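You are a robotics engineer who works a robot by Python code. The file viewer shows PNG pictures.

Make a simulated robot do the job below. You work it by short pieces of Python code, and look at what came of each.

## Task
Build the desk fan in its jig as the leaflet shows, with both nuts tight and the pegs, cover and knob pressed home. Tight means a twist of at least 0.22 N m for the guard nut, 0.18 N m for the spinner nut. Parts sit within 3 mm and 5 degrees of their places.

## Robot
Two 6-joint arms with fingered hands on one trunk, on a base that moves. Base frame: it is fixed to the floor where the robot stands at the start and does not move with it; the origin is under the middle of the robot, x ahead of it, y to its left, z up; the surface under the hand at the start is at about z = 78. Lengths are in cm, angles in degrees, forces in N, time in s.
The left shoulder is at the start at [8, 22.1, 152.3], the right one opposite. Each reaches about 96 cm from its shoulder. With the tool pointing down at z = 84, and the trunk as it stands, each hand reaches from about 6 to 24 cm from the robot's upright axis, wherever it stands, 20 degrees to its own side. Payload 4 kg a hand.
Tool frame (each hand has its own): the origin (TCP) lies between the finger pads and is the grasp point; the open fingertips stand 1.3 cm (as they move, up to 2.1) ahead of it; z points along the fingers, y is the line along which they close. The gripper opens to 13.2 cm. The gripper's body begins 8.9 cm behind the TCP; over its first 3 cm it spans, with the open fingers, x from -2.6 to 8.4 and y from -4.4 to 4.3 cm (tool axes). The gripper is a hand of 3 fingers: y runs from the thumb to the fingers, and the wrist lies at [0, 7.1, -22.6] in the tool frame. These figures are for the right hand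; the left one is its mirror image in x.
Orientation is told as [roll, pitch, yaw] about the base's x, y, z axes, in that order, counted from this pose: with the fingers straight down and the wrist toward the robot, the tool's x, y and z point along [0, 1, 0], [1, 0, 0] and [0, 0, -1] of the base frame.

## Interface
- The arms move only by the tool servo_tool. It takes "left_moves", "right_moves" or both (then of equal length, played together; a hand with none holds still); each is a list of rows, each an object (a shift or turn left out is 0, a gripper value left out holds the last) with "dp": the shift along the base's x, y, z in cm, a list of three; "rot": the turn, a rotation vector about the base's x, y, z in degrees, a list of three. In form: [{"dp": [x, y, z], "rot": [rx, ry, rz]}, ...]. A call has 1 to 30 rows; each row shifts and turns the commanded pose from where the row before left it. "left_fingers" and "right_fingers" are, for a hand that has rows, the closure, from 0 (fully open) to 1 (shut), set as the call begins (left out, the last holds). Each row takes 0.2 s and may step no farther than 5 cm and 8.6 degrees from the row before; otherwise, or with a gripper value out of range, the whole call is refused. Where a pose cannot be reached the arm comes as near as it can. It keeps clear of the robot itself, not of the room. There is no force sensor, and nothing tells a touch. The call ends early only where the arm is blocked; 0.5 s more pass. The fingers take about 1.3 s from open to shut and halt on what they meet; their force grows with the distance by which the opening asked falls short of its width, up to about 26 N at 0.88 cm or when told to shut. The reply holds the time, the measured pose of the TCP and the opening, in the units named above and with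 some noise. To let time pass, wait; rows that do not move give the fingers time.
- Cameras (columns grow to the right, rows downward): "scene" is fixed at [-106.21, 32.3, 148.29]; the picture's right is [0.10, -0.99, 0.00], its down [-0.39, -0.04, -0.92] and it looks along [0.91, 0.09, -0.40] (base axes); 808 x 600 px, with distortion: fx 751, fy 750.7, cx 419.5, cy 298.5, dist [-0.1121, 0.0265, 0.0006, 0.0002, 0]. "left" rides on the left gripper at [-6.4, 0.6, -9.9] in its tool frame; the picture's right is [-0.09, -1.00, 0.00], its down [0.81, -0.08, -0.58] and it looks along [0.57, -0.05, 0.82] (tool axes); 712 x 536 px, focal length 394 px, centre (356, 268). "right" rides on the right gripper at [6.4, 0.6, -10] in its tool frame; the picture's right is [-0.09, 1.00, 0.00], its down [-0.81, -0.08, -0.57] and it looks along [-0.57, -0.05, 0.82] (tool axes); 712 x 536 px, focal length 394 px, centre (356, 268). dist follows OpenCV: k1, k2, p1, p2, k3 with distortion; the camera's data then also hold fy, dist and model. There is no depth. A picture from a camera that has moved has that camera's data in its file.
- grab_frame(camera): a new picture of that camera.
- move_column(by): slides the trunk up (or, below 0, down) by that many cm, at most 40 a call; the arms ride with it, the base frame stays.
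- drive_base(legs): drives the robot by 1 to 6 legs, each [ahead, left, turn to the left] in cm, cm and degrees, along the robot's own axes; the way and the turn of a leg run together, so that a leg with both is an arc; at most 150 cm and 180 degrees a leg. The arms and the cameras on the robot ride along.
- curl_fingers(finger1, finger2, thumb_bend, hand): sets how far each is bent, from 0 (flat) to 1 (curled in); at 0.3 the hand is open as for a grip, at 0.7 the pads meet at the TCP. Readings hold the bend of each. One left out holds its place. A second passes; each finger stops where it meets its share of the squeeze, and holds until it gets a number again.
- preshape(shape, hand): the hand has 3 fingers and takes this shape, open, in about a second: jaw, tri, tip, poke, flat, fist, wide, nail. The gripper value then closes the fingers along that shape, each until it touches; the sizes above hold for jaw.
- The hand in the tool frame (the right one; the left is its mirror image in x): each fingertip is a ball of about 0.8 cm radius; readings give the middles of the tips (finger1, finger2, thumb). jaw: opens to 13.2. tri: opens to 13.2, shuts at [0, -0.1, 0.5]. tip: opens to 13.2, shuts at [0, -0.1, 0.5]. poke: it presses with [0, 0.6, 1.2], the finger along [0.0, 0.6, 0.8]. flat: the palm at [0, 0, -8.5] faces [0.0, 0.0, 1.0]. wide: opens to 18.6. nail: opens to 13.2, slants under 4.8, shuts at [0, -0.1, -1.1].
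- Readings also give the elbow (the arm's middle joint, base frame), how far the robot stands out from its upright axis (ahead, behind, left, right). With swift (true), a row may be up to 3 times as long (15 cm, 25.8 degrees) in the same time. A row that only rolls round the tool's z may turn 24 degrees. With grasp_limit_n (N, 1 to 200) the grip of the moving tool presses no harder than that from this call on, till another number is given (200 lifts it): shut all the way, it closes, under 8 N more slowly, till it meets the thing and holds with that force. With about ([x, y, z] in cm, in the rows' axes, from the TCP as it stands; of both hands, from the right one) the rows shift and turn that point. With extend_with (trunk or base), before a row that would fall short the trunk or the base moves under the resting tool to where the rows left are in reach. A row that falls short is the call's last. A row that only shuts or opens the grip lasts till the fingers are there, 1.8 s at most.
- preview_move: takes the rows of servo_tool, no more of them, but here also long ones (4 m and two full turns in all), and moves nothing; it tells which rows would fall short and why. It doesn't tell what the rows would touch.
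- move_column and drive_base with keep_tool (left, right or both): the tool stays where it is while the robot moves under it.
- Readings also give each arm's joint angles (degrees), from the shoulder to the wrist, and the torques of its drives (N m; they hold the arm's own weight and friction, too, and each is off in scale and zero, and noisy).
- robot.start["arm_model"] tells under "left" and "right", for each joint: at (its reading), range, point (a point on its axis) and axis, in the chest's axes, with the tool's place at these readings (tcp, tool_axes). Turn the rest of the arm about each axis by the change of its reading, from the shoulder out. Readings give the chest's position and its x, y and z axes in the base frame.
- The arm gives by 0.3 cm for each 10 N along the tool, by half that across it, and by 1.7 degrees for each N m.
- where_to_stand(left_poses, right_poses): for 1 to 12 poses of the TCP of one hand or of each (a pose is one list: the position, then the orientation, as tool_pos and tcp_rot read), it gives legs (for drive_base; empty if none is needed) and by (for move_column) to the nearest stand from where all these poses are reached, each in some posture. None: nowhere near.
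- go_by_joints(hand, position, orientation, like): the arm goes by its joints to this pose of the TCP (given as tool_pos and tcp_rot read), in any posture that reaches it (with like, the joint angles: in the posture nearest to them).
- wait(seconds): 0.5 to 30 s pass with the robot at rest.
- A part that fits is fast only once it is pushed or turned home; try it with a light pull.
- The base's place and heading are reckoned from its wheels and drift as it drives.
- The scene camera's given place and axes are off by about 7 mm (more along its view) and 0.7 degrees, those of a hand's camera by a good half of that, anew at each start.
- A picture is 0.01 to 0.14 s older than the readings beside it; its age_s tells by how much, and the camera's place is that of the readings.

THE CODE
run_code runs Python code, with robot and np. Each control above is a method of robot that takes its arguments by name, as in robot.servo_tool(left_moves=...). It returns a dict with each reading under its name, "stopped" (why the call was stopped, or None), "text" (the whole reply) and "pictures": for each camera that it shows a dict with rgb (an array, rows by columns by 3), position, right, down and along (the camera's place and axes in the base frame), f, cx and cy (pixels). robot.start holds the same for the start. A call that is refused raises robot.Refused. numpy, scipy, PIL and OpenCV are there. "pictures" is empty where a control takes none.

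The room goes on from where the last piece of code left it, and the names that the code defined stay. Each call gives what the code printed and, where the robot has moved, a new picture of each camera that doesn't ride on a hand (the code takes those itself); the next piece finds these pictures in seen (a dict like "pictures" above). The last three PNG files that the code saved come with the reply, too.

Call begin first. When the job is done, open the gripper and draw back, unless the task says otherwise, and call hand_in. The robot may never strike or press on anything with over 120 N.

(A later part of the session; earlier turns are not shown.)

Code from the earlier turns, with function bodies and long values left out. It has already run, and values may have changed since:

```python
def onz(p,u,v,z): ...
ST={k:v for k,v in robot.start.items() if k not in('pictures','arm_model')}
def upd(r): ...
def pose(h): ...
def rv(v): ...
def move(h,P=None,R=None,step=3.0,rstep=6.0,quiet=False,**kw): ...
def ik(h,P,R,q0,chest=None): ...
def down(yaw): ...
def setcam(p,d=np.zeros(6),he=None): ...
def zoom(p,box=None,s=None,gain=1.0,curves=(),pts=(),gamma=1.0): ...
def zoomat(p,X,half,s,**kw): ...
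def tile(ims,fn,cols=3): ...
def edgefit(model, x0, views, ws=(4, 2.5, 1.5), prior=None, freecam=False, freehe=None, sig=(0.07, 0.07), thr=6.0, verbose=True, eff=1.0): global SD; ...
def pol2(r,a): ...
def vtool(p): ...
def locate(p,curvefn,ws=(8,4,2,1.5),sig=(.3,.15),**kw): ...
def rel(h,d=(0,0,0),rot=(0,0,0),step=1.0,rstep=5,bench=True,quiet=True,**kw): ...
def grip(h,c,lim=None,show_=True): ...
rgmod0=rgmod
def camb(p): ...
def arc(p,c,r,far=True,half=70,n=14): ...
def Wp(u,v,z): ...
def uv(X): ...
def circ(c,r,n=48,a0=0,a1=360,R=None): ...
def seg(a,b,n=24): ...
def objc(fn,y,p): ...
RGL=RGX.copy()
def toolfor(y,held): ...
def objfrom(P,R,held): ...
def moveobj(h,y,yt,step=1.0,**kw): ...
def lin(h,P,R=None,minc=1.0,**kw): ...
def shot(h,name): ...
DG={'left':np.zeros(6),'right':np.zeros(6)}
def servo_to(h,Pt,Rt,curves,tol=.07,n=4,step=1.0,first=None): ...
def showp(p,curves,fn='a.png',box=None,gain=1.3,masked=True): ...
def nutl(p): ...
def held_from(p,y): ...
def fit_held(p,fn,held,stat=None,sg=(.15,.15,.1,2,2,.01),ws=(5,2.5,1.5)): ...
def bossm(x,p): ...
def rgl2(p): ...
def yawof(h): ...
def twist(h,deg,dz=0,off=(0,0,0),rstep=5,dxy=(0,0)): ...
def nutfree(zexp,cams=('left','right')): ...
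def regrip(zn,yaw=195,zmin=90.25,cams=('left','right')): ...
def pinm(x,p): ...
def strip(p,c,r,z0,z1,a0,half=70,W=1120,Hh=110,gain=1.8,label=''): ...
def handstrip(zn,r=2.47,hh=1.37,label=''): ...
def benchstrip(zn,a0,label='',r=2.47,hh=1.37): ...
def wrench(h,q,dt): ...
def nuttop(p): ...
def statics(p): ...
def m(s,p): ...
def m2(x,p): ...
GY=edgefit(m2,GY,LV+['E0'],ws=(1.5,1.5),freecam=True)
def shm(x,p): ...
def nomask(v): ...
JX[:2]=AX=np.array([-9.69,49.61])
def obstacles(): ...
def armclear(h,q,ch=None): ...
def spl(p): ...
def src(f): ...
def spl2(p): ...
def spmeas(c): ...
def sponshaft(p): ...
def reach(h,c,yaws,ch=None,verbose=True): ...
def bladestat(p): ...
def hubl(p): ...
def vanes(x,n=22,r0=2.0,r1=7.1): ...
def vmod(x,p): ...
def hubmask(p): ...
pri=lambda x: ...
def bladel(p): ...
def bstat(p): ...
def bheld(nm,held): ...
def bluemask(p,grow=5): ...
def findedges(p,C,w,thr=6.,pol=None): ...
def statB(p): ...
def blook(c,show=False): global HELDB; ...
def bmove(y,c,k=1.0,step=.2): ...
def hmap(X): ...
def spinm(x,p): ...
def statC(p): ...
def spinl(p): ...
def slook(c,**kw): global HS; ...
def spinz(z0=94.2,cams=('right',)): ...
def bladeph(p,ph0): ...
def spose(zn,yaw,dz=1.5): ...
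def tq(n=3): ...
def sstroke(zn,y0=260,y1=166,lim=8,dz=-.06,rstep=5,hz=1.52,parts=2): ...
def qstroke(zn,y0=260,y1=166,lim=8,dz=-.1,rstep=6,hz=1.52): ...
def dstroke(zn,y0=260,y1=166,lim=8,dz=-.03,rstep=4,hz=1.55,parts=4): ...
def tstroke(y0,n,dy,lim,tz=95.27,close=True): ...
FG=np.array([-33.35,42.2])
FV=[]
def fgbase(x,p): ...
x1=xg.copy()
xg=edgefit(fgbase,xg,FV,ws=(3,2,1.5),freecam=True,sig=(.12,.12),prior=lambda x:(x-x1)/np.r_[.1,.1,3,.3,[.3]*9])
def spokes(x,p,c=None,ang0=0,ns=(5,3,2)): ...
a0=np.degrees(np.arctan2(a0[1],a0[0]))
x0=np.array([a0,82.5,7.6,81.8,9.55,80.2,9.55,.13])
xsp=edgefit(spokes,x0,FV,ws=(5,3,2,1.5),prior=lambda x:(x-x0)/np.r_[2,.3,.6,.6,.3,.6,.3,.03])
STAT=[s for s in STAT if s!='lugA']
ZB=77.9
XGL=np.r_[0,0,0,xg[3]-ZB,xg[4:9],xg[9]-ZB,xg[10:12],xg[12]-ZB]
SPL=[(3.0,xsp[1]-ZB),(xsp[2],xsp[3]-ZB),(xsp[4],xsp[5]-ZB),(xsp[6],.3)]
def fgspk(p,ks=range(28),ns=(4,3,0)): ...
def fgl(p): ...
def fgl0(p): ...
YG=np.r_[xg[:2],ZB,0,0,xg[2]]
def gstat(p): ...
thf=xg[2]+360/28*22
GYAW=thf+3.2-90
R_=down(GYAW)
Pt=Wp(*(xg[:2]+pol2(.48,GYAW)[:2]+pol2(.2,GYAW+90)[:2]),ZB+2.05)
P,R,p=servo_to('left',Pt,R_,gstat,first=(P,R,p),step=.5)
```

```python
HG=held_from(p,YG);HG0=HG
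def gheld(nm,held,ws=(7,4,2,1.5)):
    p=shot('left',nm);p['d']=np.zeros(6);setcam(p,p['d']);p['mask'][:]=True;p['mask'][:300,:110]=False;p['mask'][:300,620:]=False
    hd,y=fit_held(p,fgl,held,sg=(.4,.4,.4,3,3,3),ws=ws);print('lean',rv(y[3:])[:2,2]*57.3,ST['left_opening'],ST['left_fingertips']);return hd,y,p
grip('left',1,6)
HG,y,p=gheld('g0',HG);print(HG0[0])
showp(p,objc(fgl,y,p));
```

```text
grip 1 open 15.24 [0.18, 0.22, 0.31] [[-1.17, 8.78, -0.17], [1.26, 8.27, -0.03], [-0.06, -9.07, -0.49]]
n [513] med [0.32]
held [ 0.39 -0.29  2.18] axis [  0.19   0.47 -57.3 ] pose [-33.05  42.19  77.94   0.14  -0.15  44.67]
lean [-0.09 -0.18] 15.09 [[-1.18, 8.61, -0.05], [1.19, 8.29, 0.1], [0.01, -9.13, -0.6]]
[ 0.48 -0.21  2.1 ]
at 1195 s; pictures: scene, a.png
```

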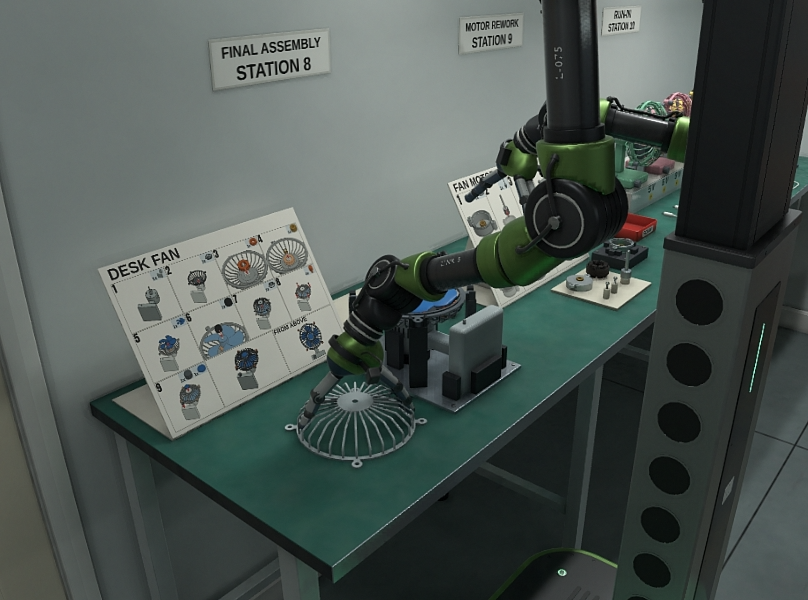

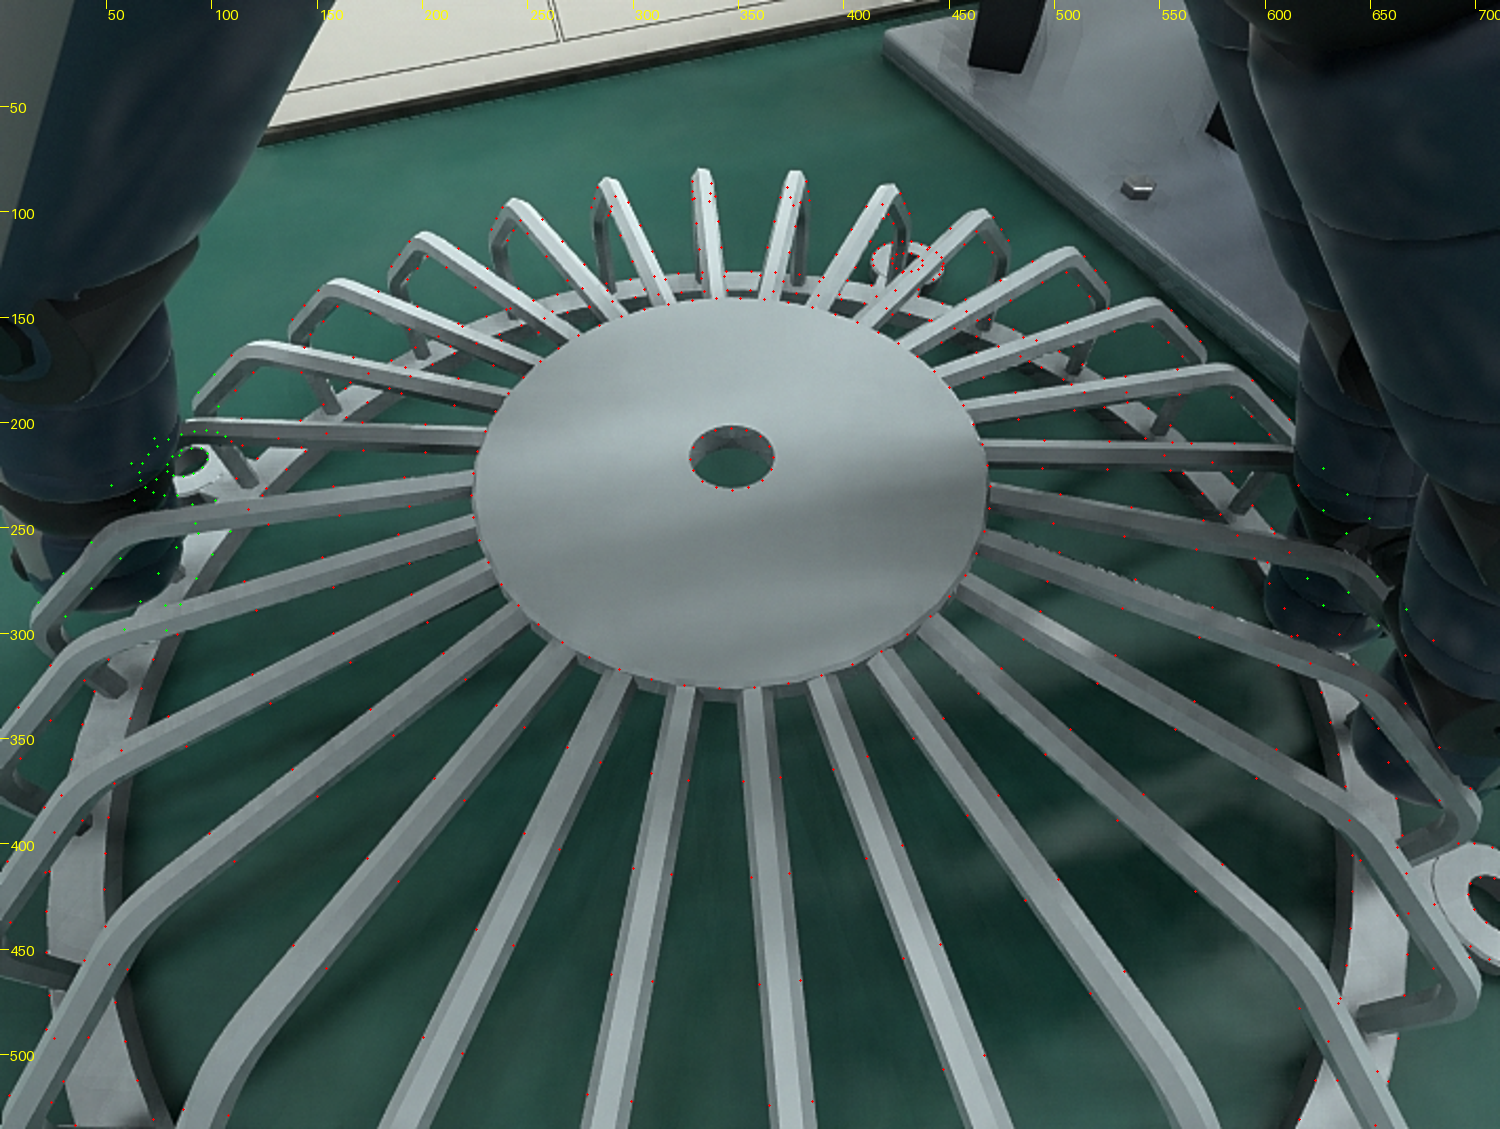

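```python
rel('left',(0,0,.9),step=.3)
HG,y,p=gheld('g1',HG)
upd(robot.wait(seconds=2))
HG,y,p=gheld('g2',HG)
showp(p,objc(fgl,y,p));
```

```text
n [517] med [0.3]
held [ 0.37 -0.4   2.31] axis [  0.37   0.67 -57.29] pose [-33.43  42.27  78.58   0.44   0.37  44.74]
lean [ 0.5  -0.26] 15.34 [[-1.29, 8.34, -0.09], [1.23, 7.91, 0.19], [-0.08, -8.92, -0.57]]
n [513] med [0.3]
held [ 0.37 -0.4   2.31] axis [  0.37   0.67 -57.29] pose [-33.42  42.26  78.57   0.44   0.38  44.75]
lean [ 0.5  -0.26] 15.34 [[-1.29, 8.34, -0.09], [1.23, 7.91, 0.19], [-0.08, -8.92, -0.57]]
at 1199 s; pictures: scene, a.png
```

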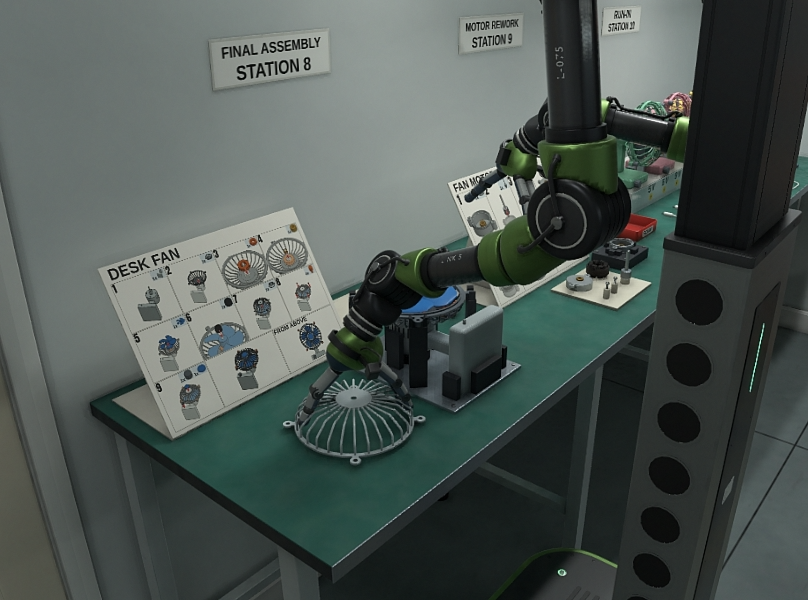

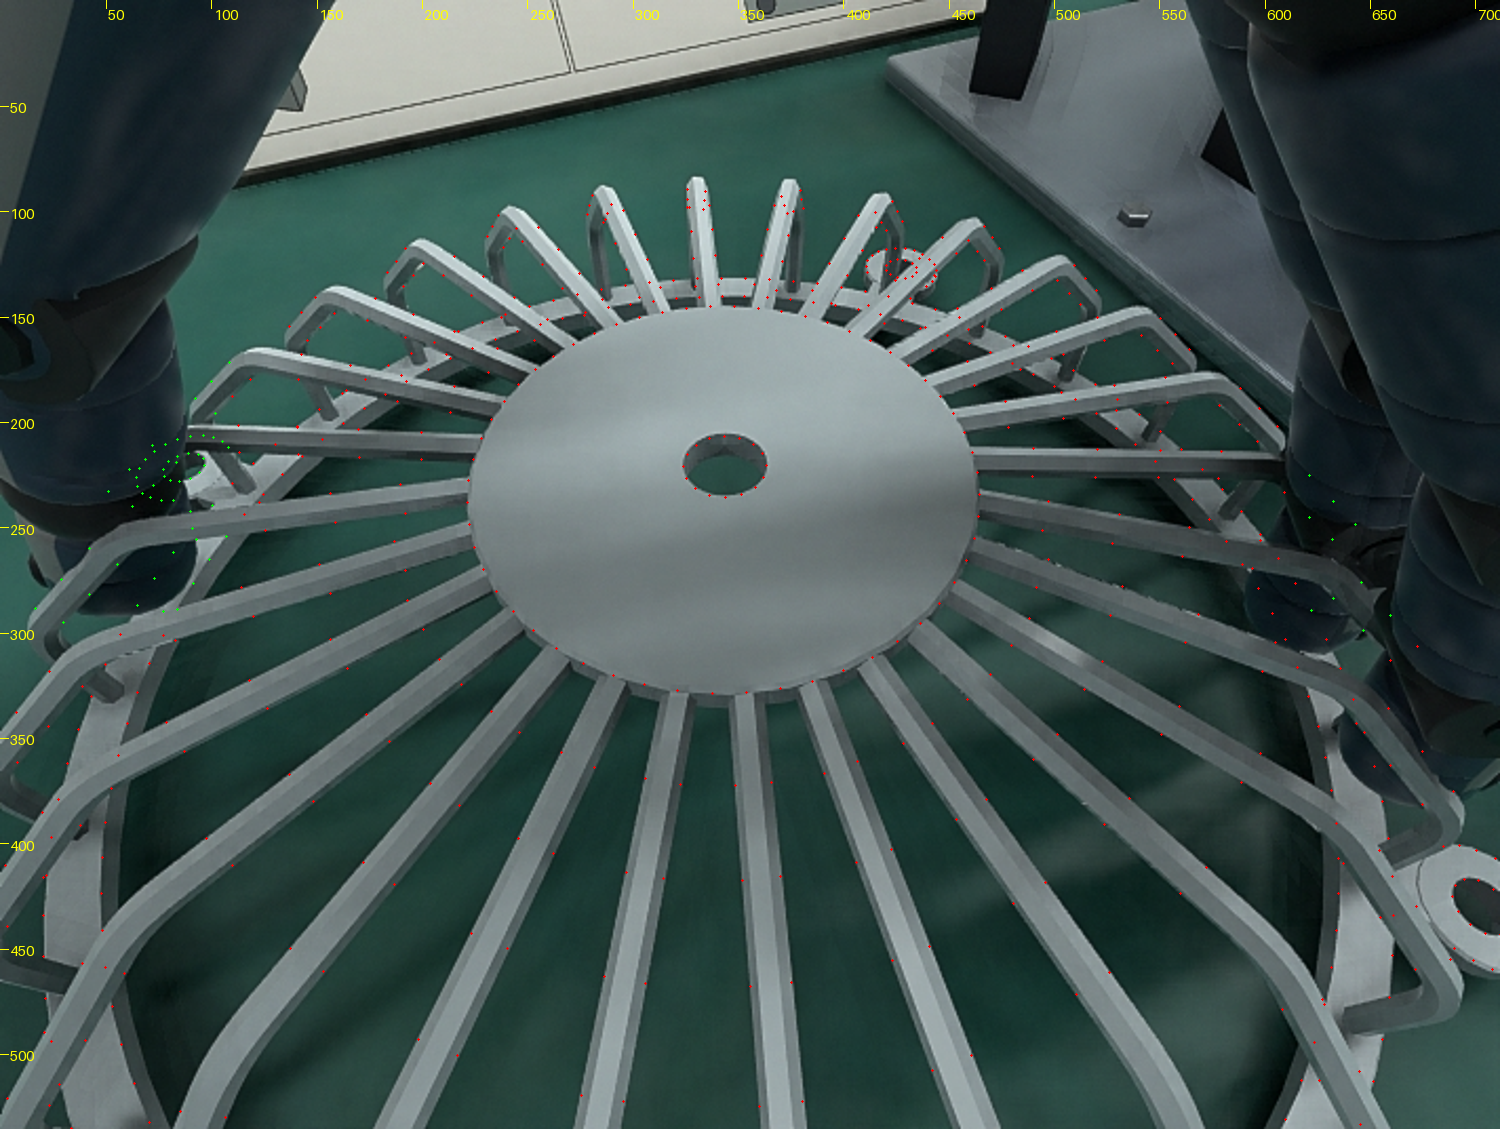

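```python
rel('left',(-2,0,.6),step=1.0);rel('left',(2,0,0),step=1.0)
H2,y,p=gheld('g3',HG,ws=(5,2,1.5))
if np.linalg.norm(H2[0]-HG[0])<.1:
    HG=H2
    rel('left',(0,0,3),step=.6);rel('left',(0,0,16),step=1.0)
    HG,y,p=gheld('g4',HG,ws=(5,2,1.5))
print(uv(pose('left')[0]),ST['left_joint angles'])
Pt,Rt=toolfor(np.r_[AX,98,0,0,45.2],HG);print(uv(Pt))
for s in(0,.25,.5,.75,1):
    q,e=ik('left',pose('left')[0]*(1-s)+Pt*s,Rt,ST['left_joint angles']);print(q,e)
```

```text
n [522] med [0.31]
held [ 0.37 -0.4   2.32] axis [  0.39   0.67 -57.29] pose [-33.37  42.15  79.22   0.46   0.47  44.82]
lean [ 0.6  -0.24] 15.33 [[-1.29, 8.34, -0.09], [1.23, 7.91, 0.19], [-0.08, -8.92, -0.57]]
n [511] med [0.3]
held [ 0.36 -0.4   2.34] axis [  0.47   0.65 -57.29] pose [-33.43  42.27  98.14   0.4    0.49  44.75]
lean [ 0.59 -0.18] 15.31 [[-1.29, 8.34, -0.09], [1.23, 7.91, 0.19], [-0.08, -8.92, -0.57]]
[-33.25  41.69 100.56] [0.3, -22.6, 0.0, 121.6, -34.3, -78.1, -119.5]
[ -9.55  49.1  100.34]
[   1.17  -22.09    0.    121.14  -33.4   -78.17 -120.02] 8.799820426131317e-13
[ -12.06  -18.34    0.    118.34  -36.97  -86.48 -109.82] 7.900072280149163e-11
[ -22.64  -12.89    0.    113.83  -38.89  -93.63 -102.2 ] 1.597336086603875e-13
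[-30.78  -6.34   0.   107.69 -39.81 -99.01 -96.24] 3.182613935609405e-14
[ -37.      0.94    0.     99.9   -40.05 -102.54  -91.15] 1.475105635320039e-12
at 1207 s; pictures: scene
```

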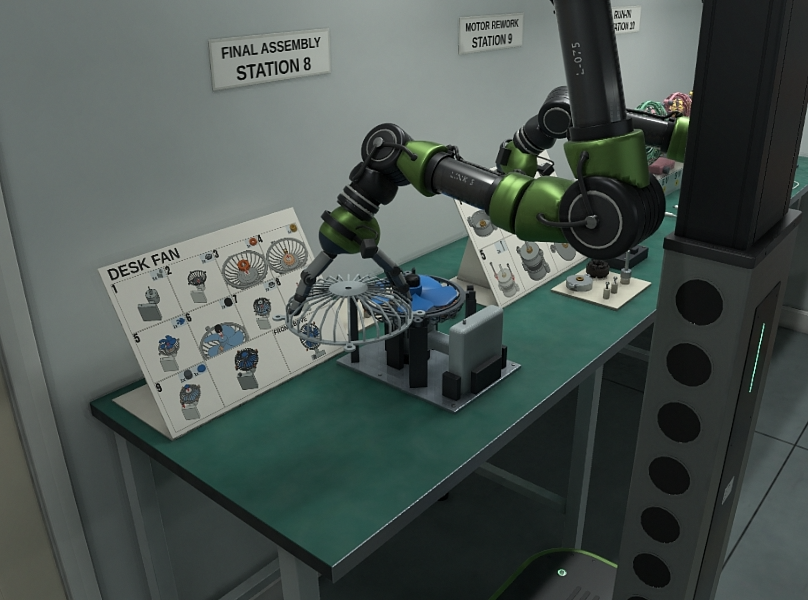

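```python
move('left',Pt,Rt,step=1.2,quiet=True)
print(GY)
def statG(p): return statB(p)+[arc(p,[*AX,93.78],1.81,False,100,30)]
def glook(yt,ws=(5,2.5,1.5)):
    global HG
    vs=[]
    HG,y,p=gheld('Gleft',HG,ws=(4,2,1.5))
    p['d']=DG['left'].copy();setcam(p,p['d'])
    pr=shot('right','Gright');pr['d']=DG['right'].copy();setcam(pr,pr['d']);locate(pr,statG,ws=(5,2.5,1.5),verbose=False)
    y0=objfrom(*vtool(p),HG)
    y=edgefit(lambda y,p:objc(fgl,y,p),y0,[pr],ws=ws,prior=lambda y:(y-y0)/(.3,.3,.3,.5,.5,.5),verbose=False)
    print('right cam: off',y-yt,'| by reading',y0-yt)
    return y,[p,pr]
YT=np.r_[GY[:2],98,0,0,45.2]
y,vs=glook(YT)
showp(vs[1],objc(fgl,y,vs[1]),box=(190,90,530,400));
```

```text
[-9.67 49.58 88.47  0.05 -0.05  0.02]
n [517] med [0.32]
held [ 0.36 -0.42  2.37] axis [  0.37   0.57 -57.3 ] pose [-9.66 49.65 98.11  0.24 -0.39 45.35]
lean [-0.26 -0.36] 15.29 [[-1.19, 8.41, -0.01], [1.23, 7.91, 0.19], [0.02, -8.87, -0.36]]
right cam: off [ 0.01  0.06  0.11  0.23 -0.37  0.02] | by reading [ 0.11  0.1   0.03  0.24 -0.39  0.15]
at 1213 s; pictures: scene, a.png
```

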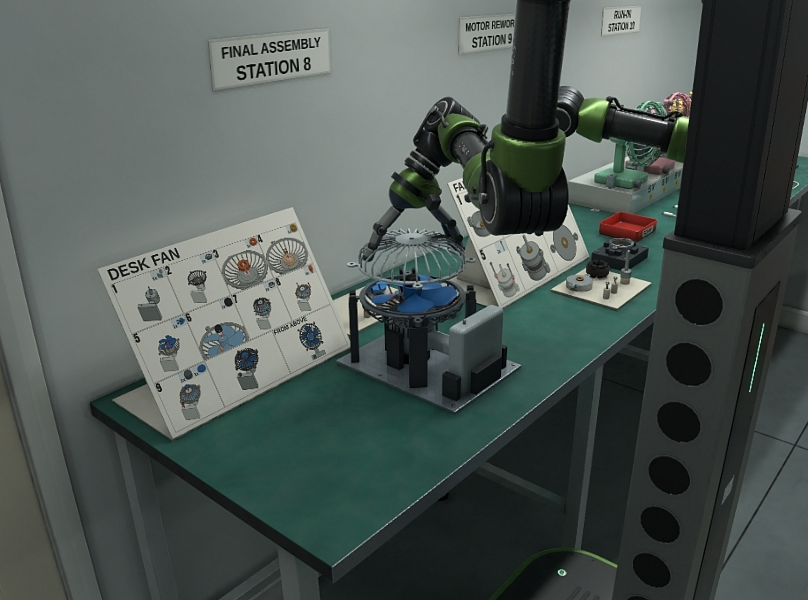

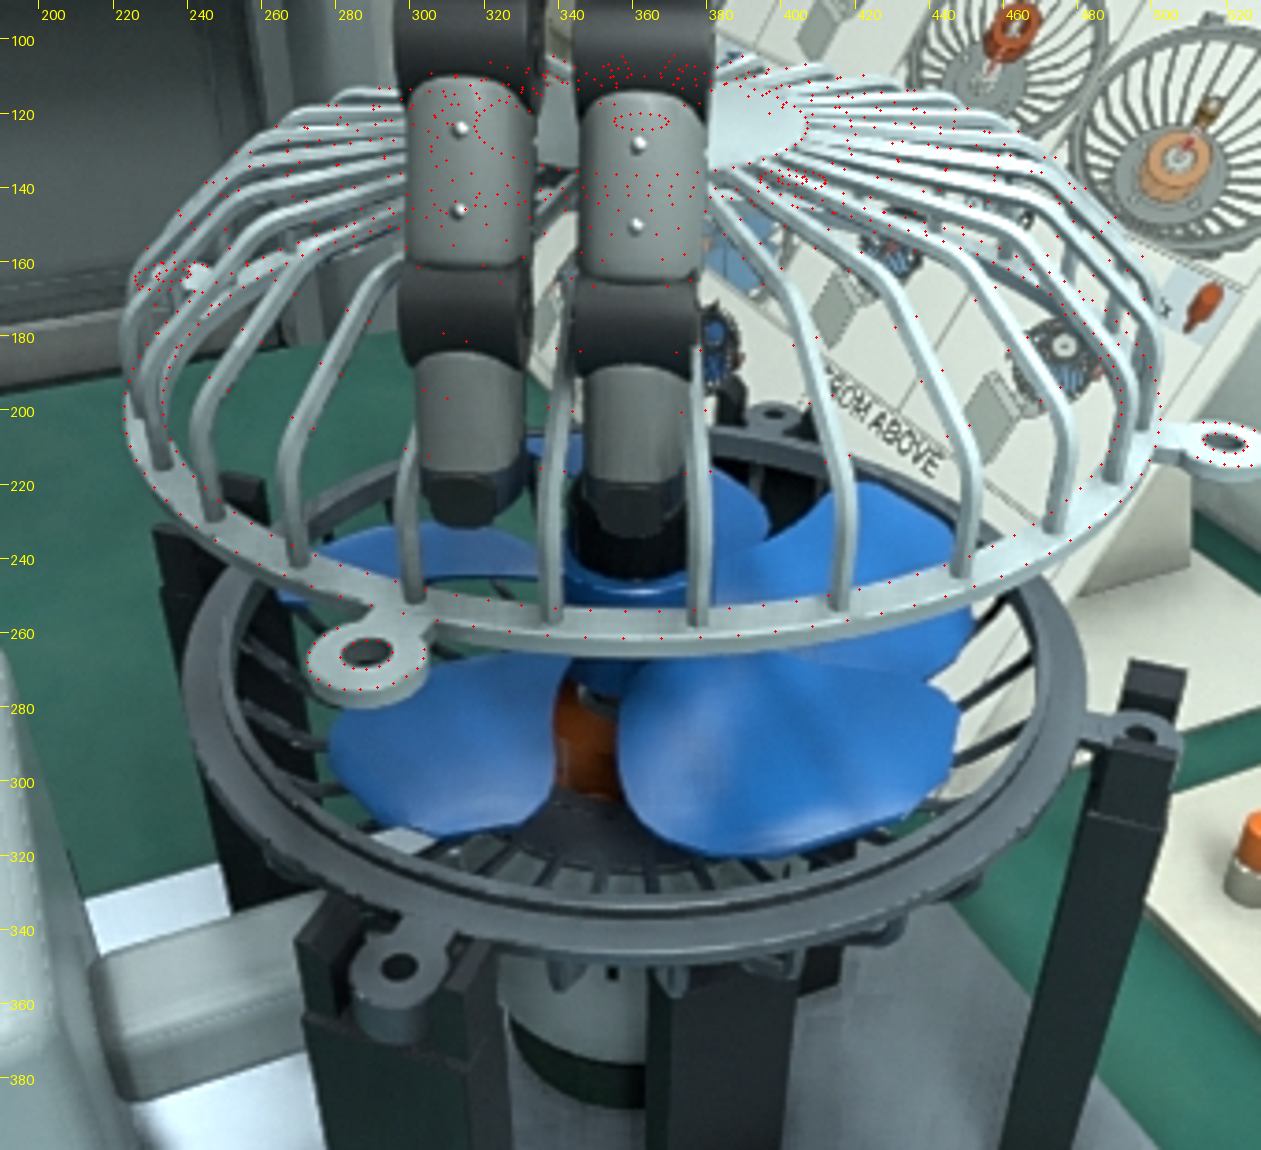

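```python
print(RGL);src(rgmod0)
YT=np.r_[GY[:2],93.3,0,0,45.05]
moveobj('left',y,YT,step=.8)
y,vs=glook(YT)
YT[2]=92.55
moveobj('left',y,YT,step=.3)
y,vs=glook(YT)
p=vs[1]
ims=[zoomat(p,Wp(*(GY[:2]+pol2(11.08,a)[:2]),92),32,12,gain=1.4,curves=[np.concatenate(objc(fgl0,y,p)),np.concatenate(objc(rgl2,GY,p))]) for a in(315,45)]
tile(ims,'a.png',2)
p=vs[0];showp(p,objc(rgl2,GY,p),'b.png');
```

```text
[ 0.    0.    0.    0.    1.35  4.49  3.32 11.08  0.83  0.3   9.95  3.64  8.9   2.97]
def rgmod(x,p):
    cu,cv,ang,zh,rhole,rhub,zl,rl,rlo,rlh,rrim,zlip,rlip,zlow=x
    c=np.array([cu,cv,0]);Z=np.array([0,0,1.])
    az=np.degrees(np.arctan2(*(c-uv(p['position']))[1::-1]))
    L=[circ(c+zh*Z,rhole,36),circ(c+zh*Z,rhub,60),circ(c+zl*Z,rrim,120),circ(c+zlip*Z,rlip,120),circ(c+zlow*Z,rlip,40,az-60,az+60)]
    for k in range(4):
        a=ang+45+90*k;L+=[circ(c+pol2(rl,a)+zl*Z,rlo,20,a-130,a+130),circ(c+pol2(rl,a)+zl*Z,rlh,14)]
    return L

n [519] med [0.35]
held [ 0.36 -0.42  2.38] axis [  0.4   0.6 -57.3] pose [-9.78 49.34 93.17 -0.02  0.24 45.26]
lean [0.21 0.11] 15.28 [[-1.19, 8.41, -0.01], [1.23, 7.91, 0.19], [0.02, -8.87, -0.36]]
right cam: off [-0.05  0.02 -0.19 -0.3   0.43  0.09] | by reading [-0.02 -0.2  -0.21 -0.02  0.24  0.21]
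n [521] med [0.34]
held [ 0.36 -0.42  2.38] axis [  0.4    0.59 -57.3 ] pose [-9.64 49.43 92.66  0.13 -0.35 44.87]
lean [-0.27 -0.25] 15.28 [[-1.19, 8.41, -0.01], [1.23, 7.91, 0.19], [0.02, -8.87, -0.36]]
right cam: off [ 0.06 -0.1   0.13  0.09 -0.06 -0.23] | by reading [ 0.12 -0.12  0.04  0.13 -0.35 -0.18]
at 1218 s; pictures: scene, a.png, b.png
```

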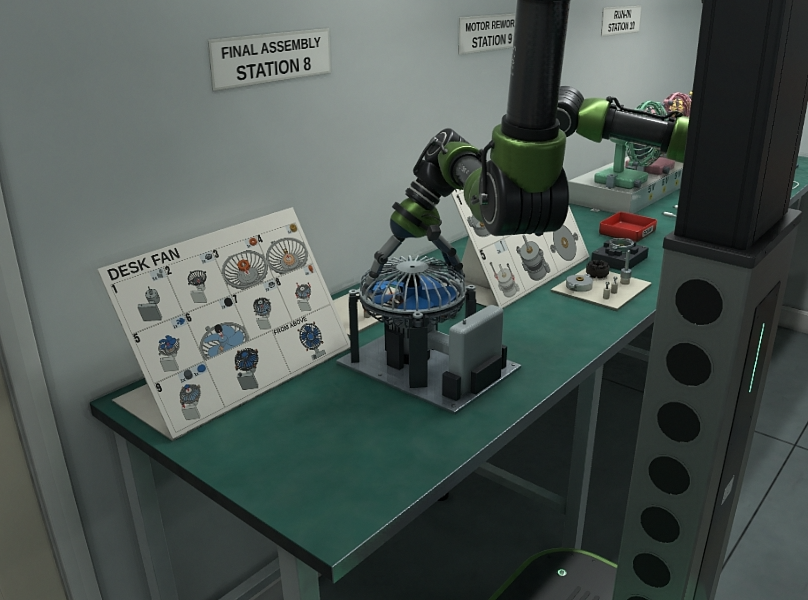

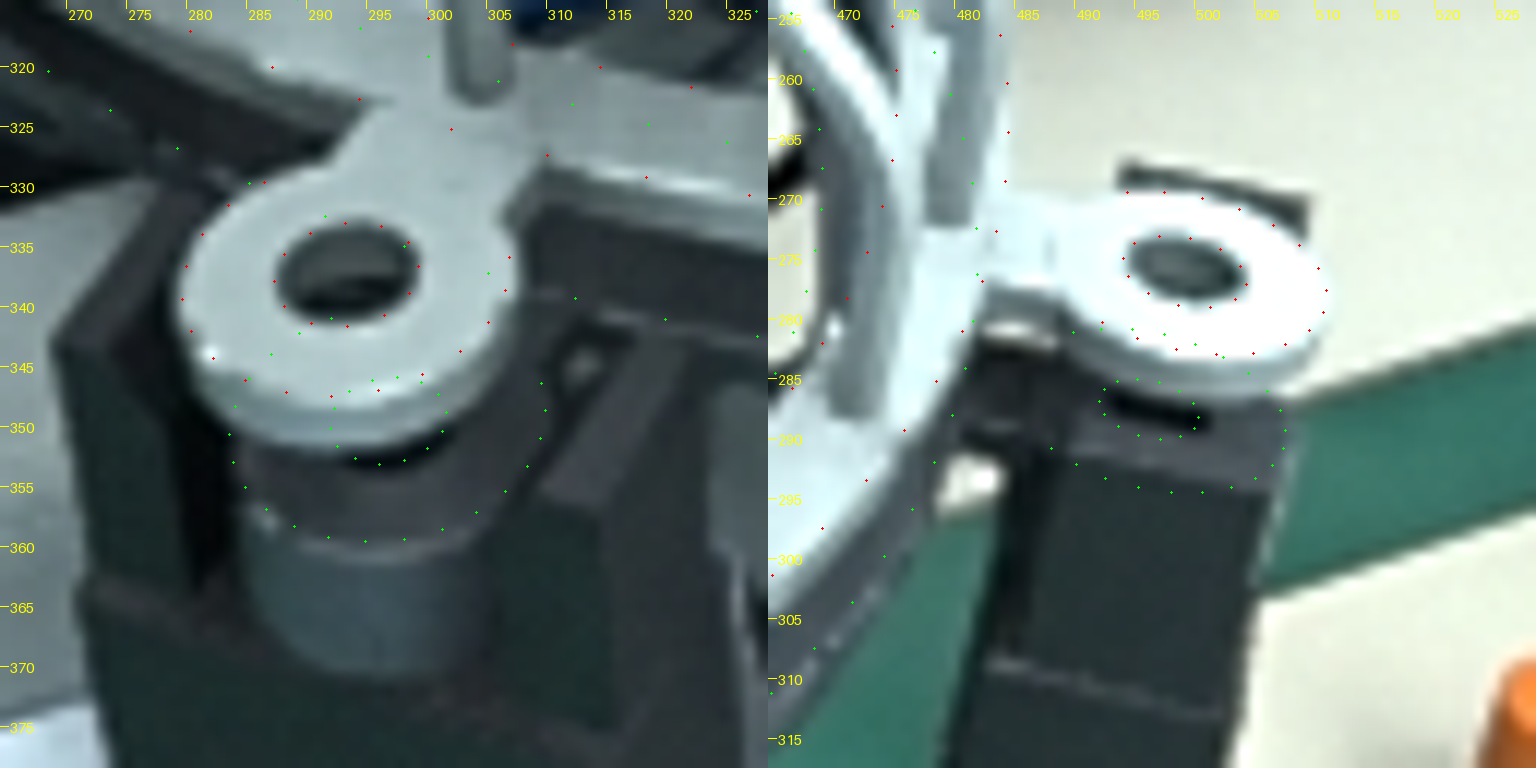

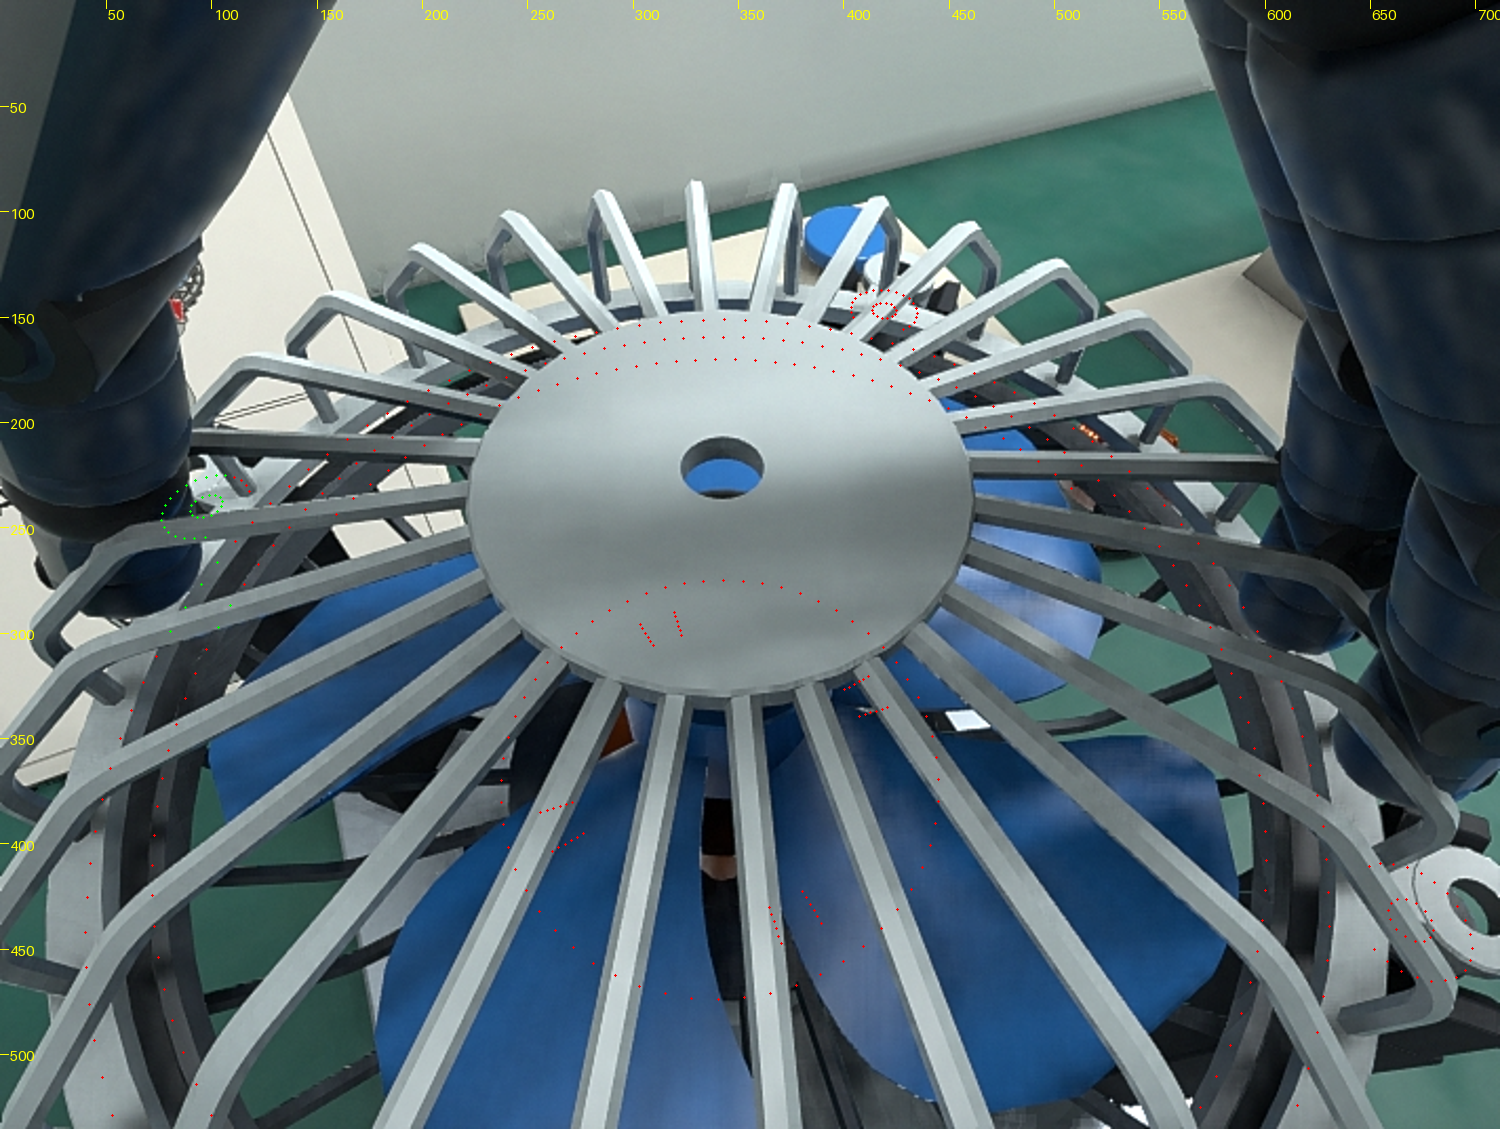

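```python
for z in(92.3,92.0,91.75):
    YT[2]=z
    yy=y.copy();yy[3:5]*=.7
    moveobj('left',yy,YT,step=.15)
    y,vs=glook(YT,ws=(3,2,1.5));print(y)
p=vs[1]
ims=[zoomat(p,Wp(*(GY[:2]+pol2(11.08,a)[:2]),92),32,12,gain=1.4,curves=[np.concatenate(objc(fgl0,y,p)),np.concatenate(objc(rgl2,GY,p))]) for a in(315,45)]
tile(ims,'a.png',2)
zoom(p,(220,160,530,390),gain=1.3).save('b.png')
```

```text
n [518] med [0.32]
held [ 0.36 -0.42  2.38] axis [  0.51   0.56 -57.29] pose [-9.54 49.53 92.04 -0.03 -0.15 45.3 ]
lean [-0.14 -0.03] 15.28 [[-1.19, 8.41, -0.01], [1.23, 7.91, 0.19], [0.02, -8.87, -0.36]]
right cam: off [ 0.15 -0.01 -0.31 -0.08  0.11  0.09] | by reading [ 0.22 -0.02 -0.33 -0.03 -0.15  0.25]
[-9.52 49.57 91.99 -0.08  0.11 45.14]
n [515] med [0.33]
held [ 0.34 -0.4   2.39] axis [  0.76   0.48 -57.29] pose [-9.81 49.51 92.21 -0.27  0.1  45.21]
lean [-0.01  0.28] 15.25 [[-1.19, 8.41, -0.01], [1.23, 7.91, 0.19], [0.02, -8.73, -0.35]]
right cam: off [-0.06 -0.01  0.22 -0.29  0.16  0.02] | by reading [-0.04 -0.03  0.14 -0.27  0.1   0.16]
[-9.73 49.57 92.22 -0.29  0.16 45.07]
n [491] med [0.32]
held [ 0.29 -0.44  2.32] axis [  0.45   0.67 -57.29] pose [-9.68 49.51 91.91  0.05 -0.17 45.37]
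lean [-0.13 -0.11] 12.88 [[-1.17, 7.52, 0.45], [1.24, 7.02, 0.7], [-0.07, -7.83, 0.25]]
right cam: off [-0.04 -0.02  0.04 -0.15 -0.02 -0.37] | by reading [ 0.08 -0.04  0.08  0.05 -0.17  0.32]
[-9.71 49.56 91.79 -0.15 -0.02 44.68]
at 1224 s; pictures: scene, a.png, b.png
```

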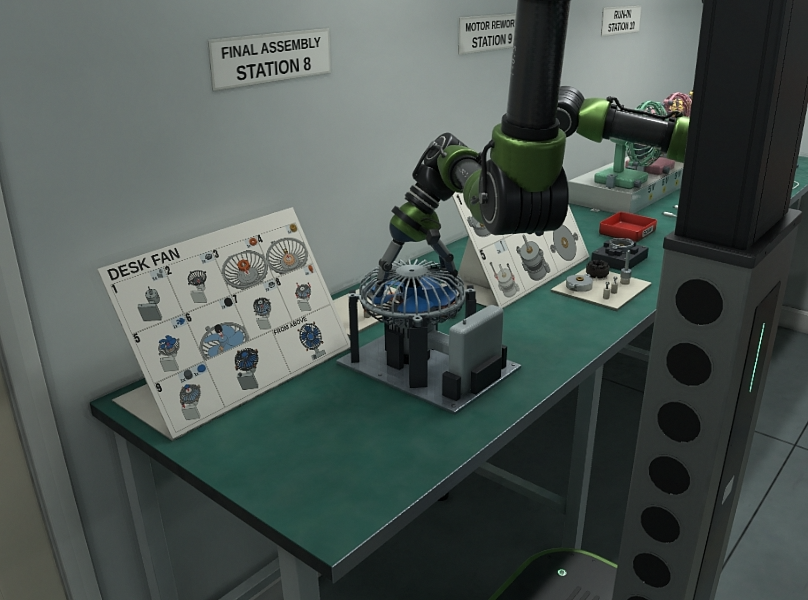

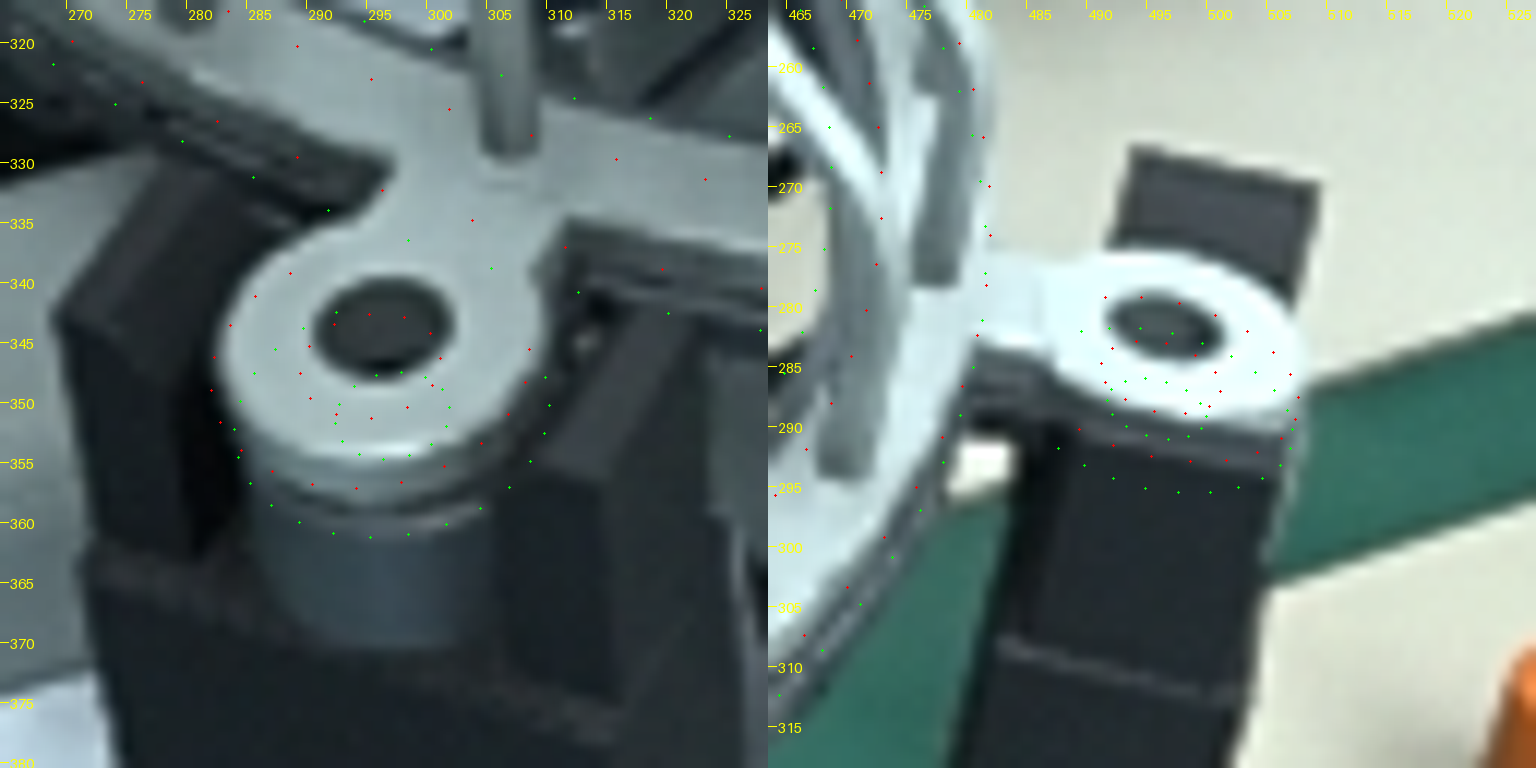

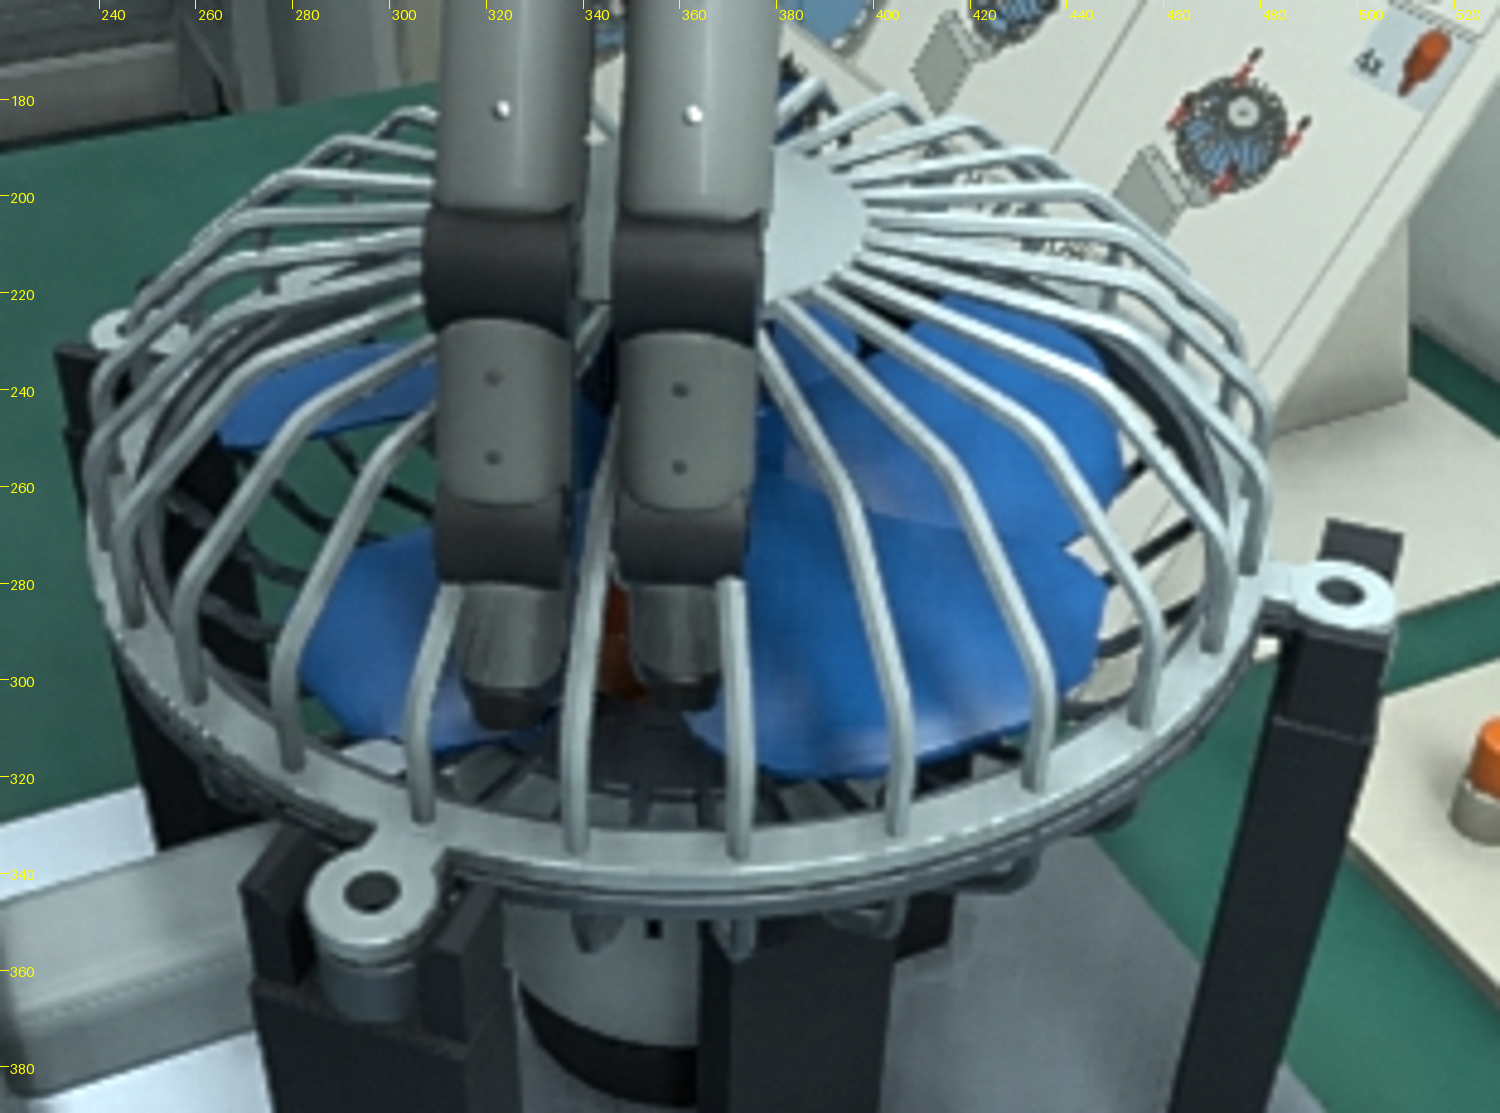

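```python
pl,pr=vs
y0=np.r_[GY[:2],92.05,0,0,45.1]
def fglug(p):
    L=fgbase(XGL,p);cam=camb(p);az=np.degrees(np.arctan2(cam[1],cam[0]));out=[]
    for k in range(4):
        if np.cos(np.radians(90*k-az))>-.5: out+=L[2+2*k:4+2*k]
    return out+[circ([0,0,XGL[12]],XGL[10],40,az-70,az+70),circ([0,0,XGL[12]],XGL[11],40,az-70,az+70),L[0]]+fgspk(p,[k for k in range(28) if np.cos(np.radians(360/28*k-az))>.1],(4,3,3))
y=edgefit(lambda y,p:objc(fglug,y,p),y0,[pr],ws=(3,2,1.5),prior=lambda y:(y-y0)/(.2,.2,.3,1,1,1));print(y,y[:2]-GY[:2])
for k in range(4):
    print(k*90+45,(rv(y[3:])@pol2(11.08,90*k)+y[:3])-np.r_[GY[:2],91.79]-pol2(11.08,45.02+90*k))
p=pr
ims=[zoomat(p,Wp(*(GY[:2]+pol2(11.08,a)[:2]),92),32,12,gain=1.4,curves=[np.concatenate(objc(fgl0,y,p)),np.concatenate(objc(rgl2,GY,p))]) for a in(315,45)]
tile(ims,'a.png',2)
zoom(pl,None,gain=1.4).save('b.png');print(ST['left_joint torques'],uv(pose('left')[0]))
```

```text
n [417] med [0.23]
[-9.75 49.58 92.04 -0.04 -0.16 45.13] [-0.08 -0.  ]
45 [-0.1   0.01  0.27]
135 [-0.1  -0.02  0.23]
225 [-0.06 -0.02  0.22]
315 [-0.06  0.01  0.27]
[0.84, 6.81, 0.46, 5.15, -0.76, -0.32, 0.12] [-9.48 49.07 94.25]
at 1224 s; pictures: a.png, b.png
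```

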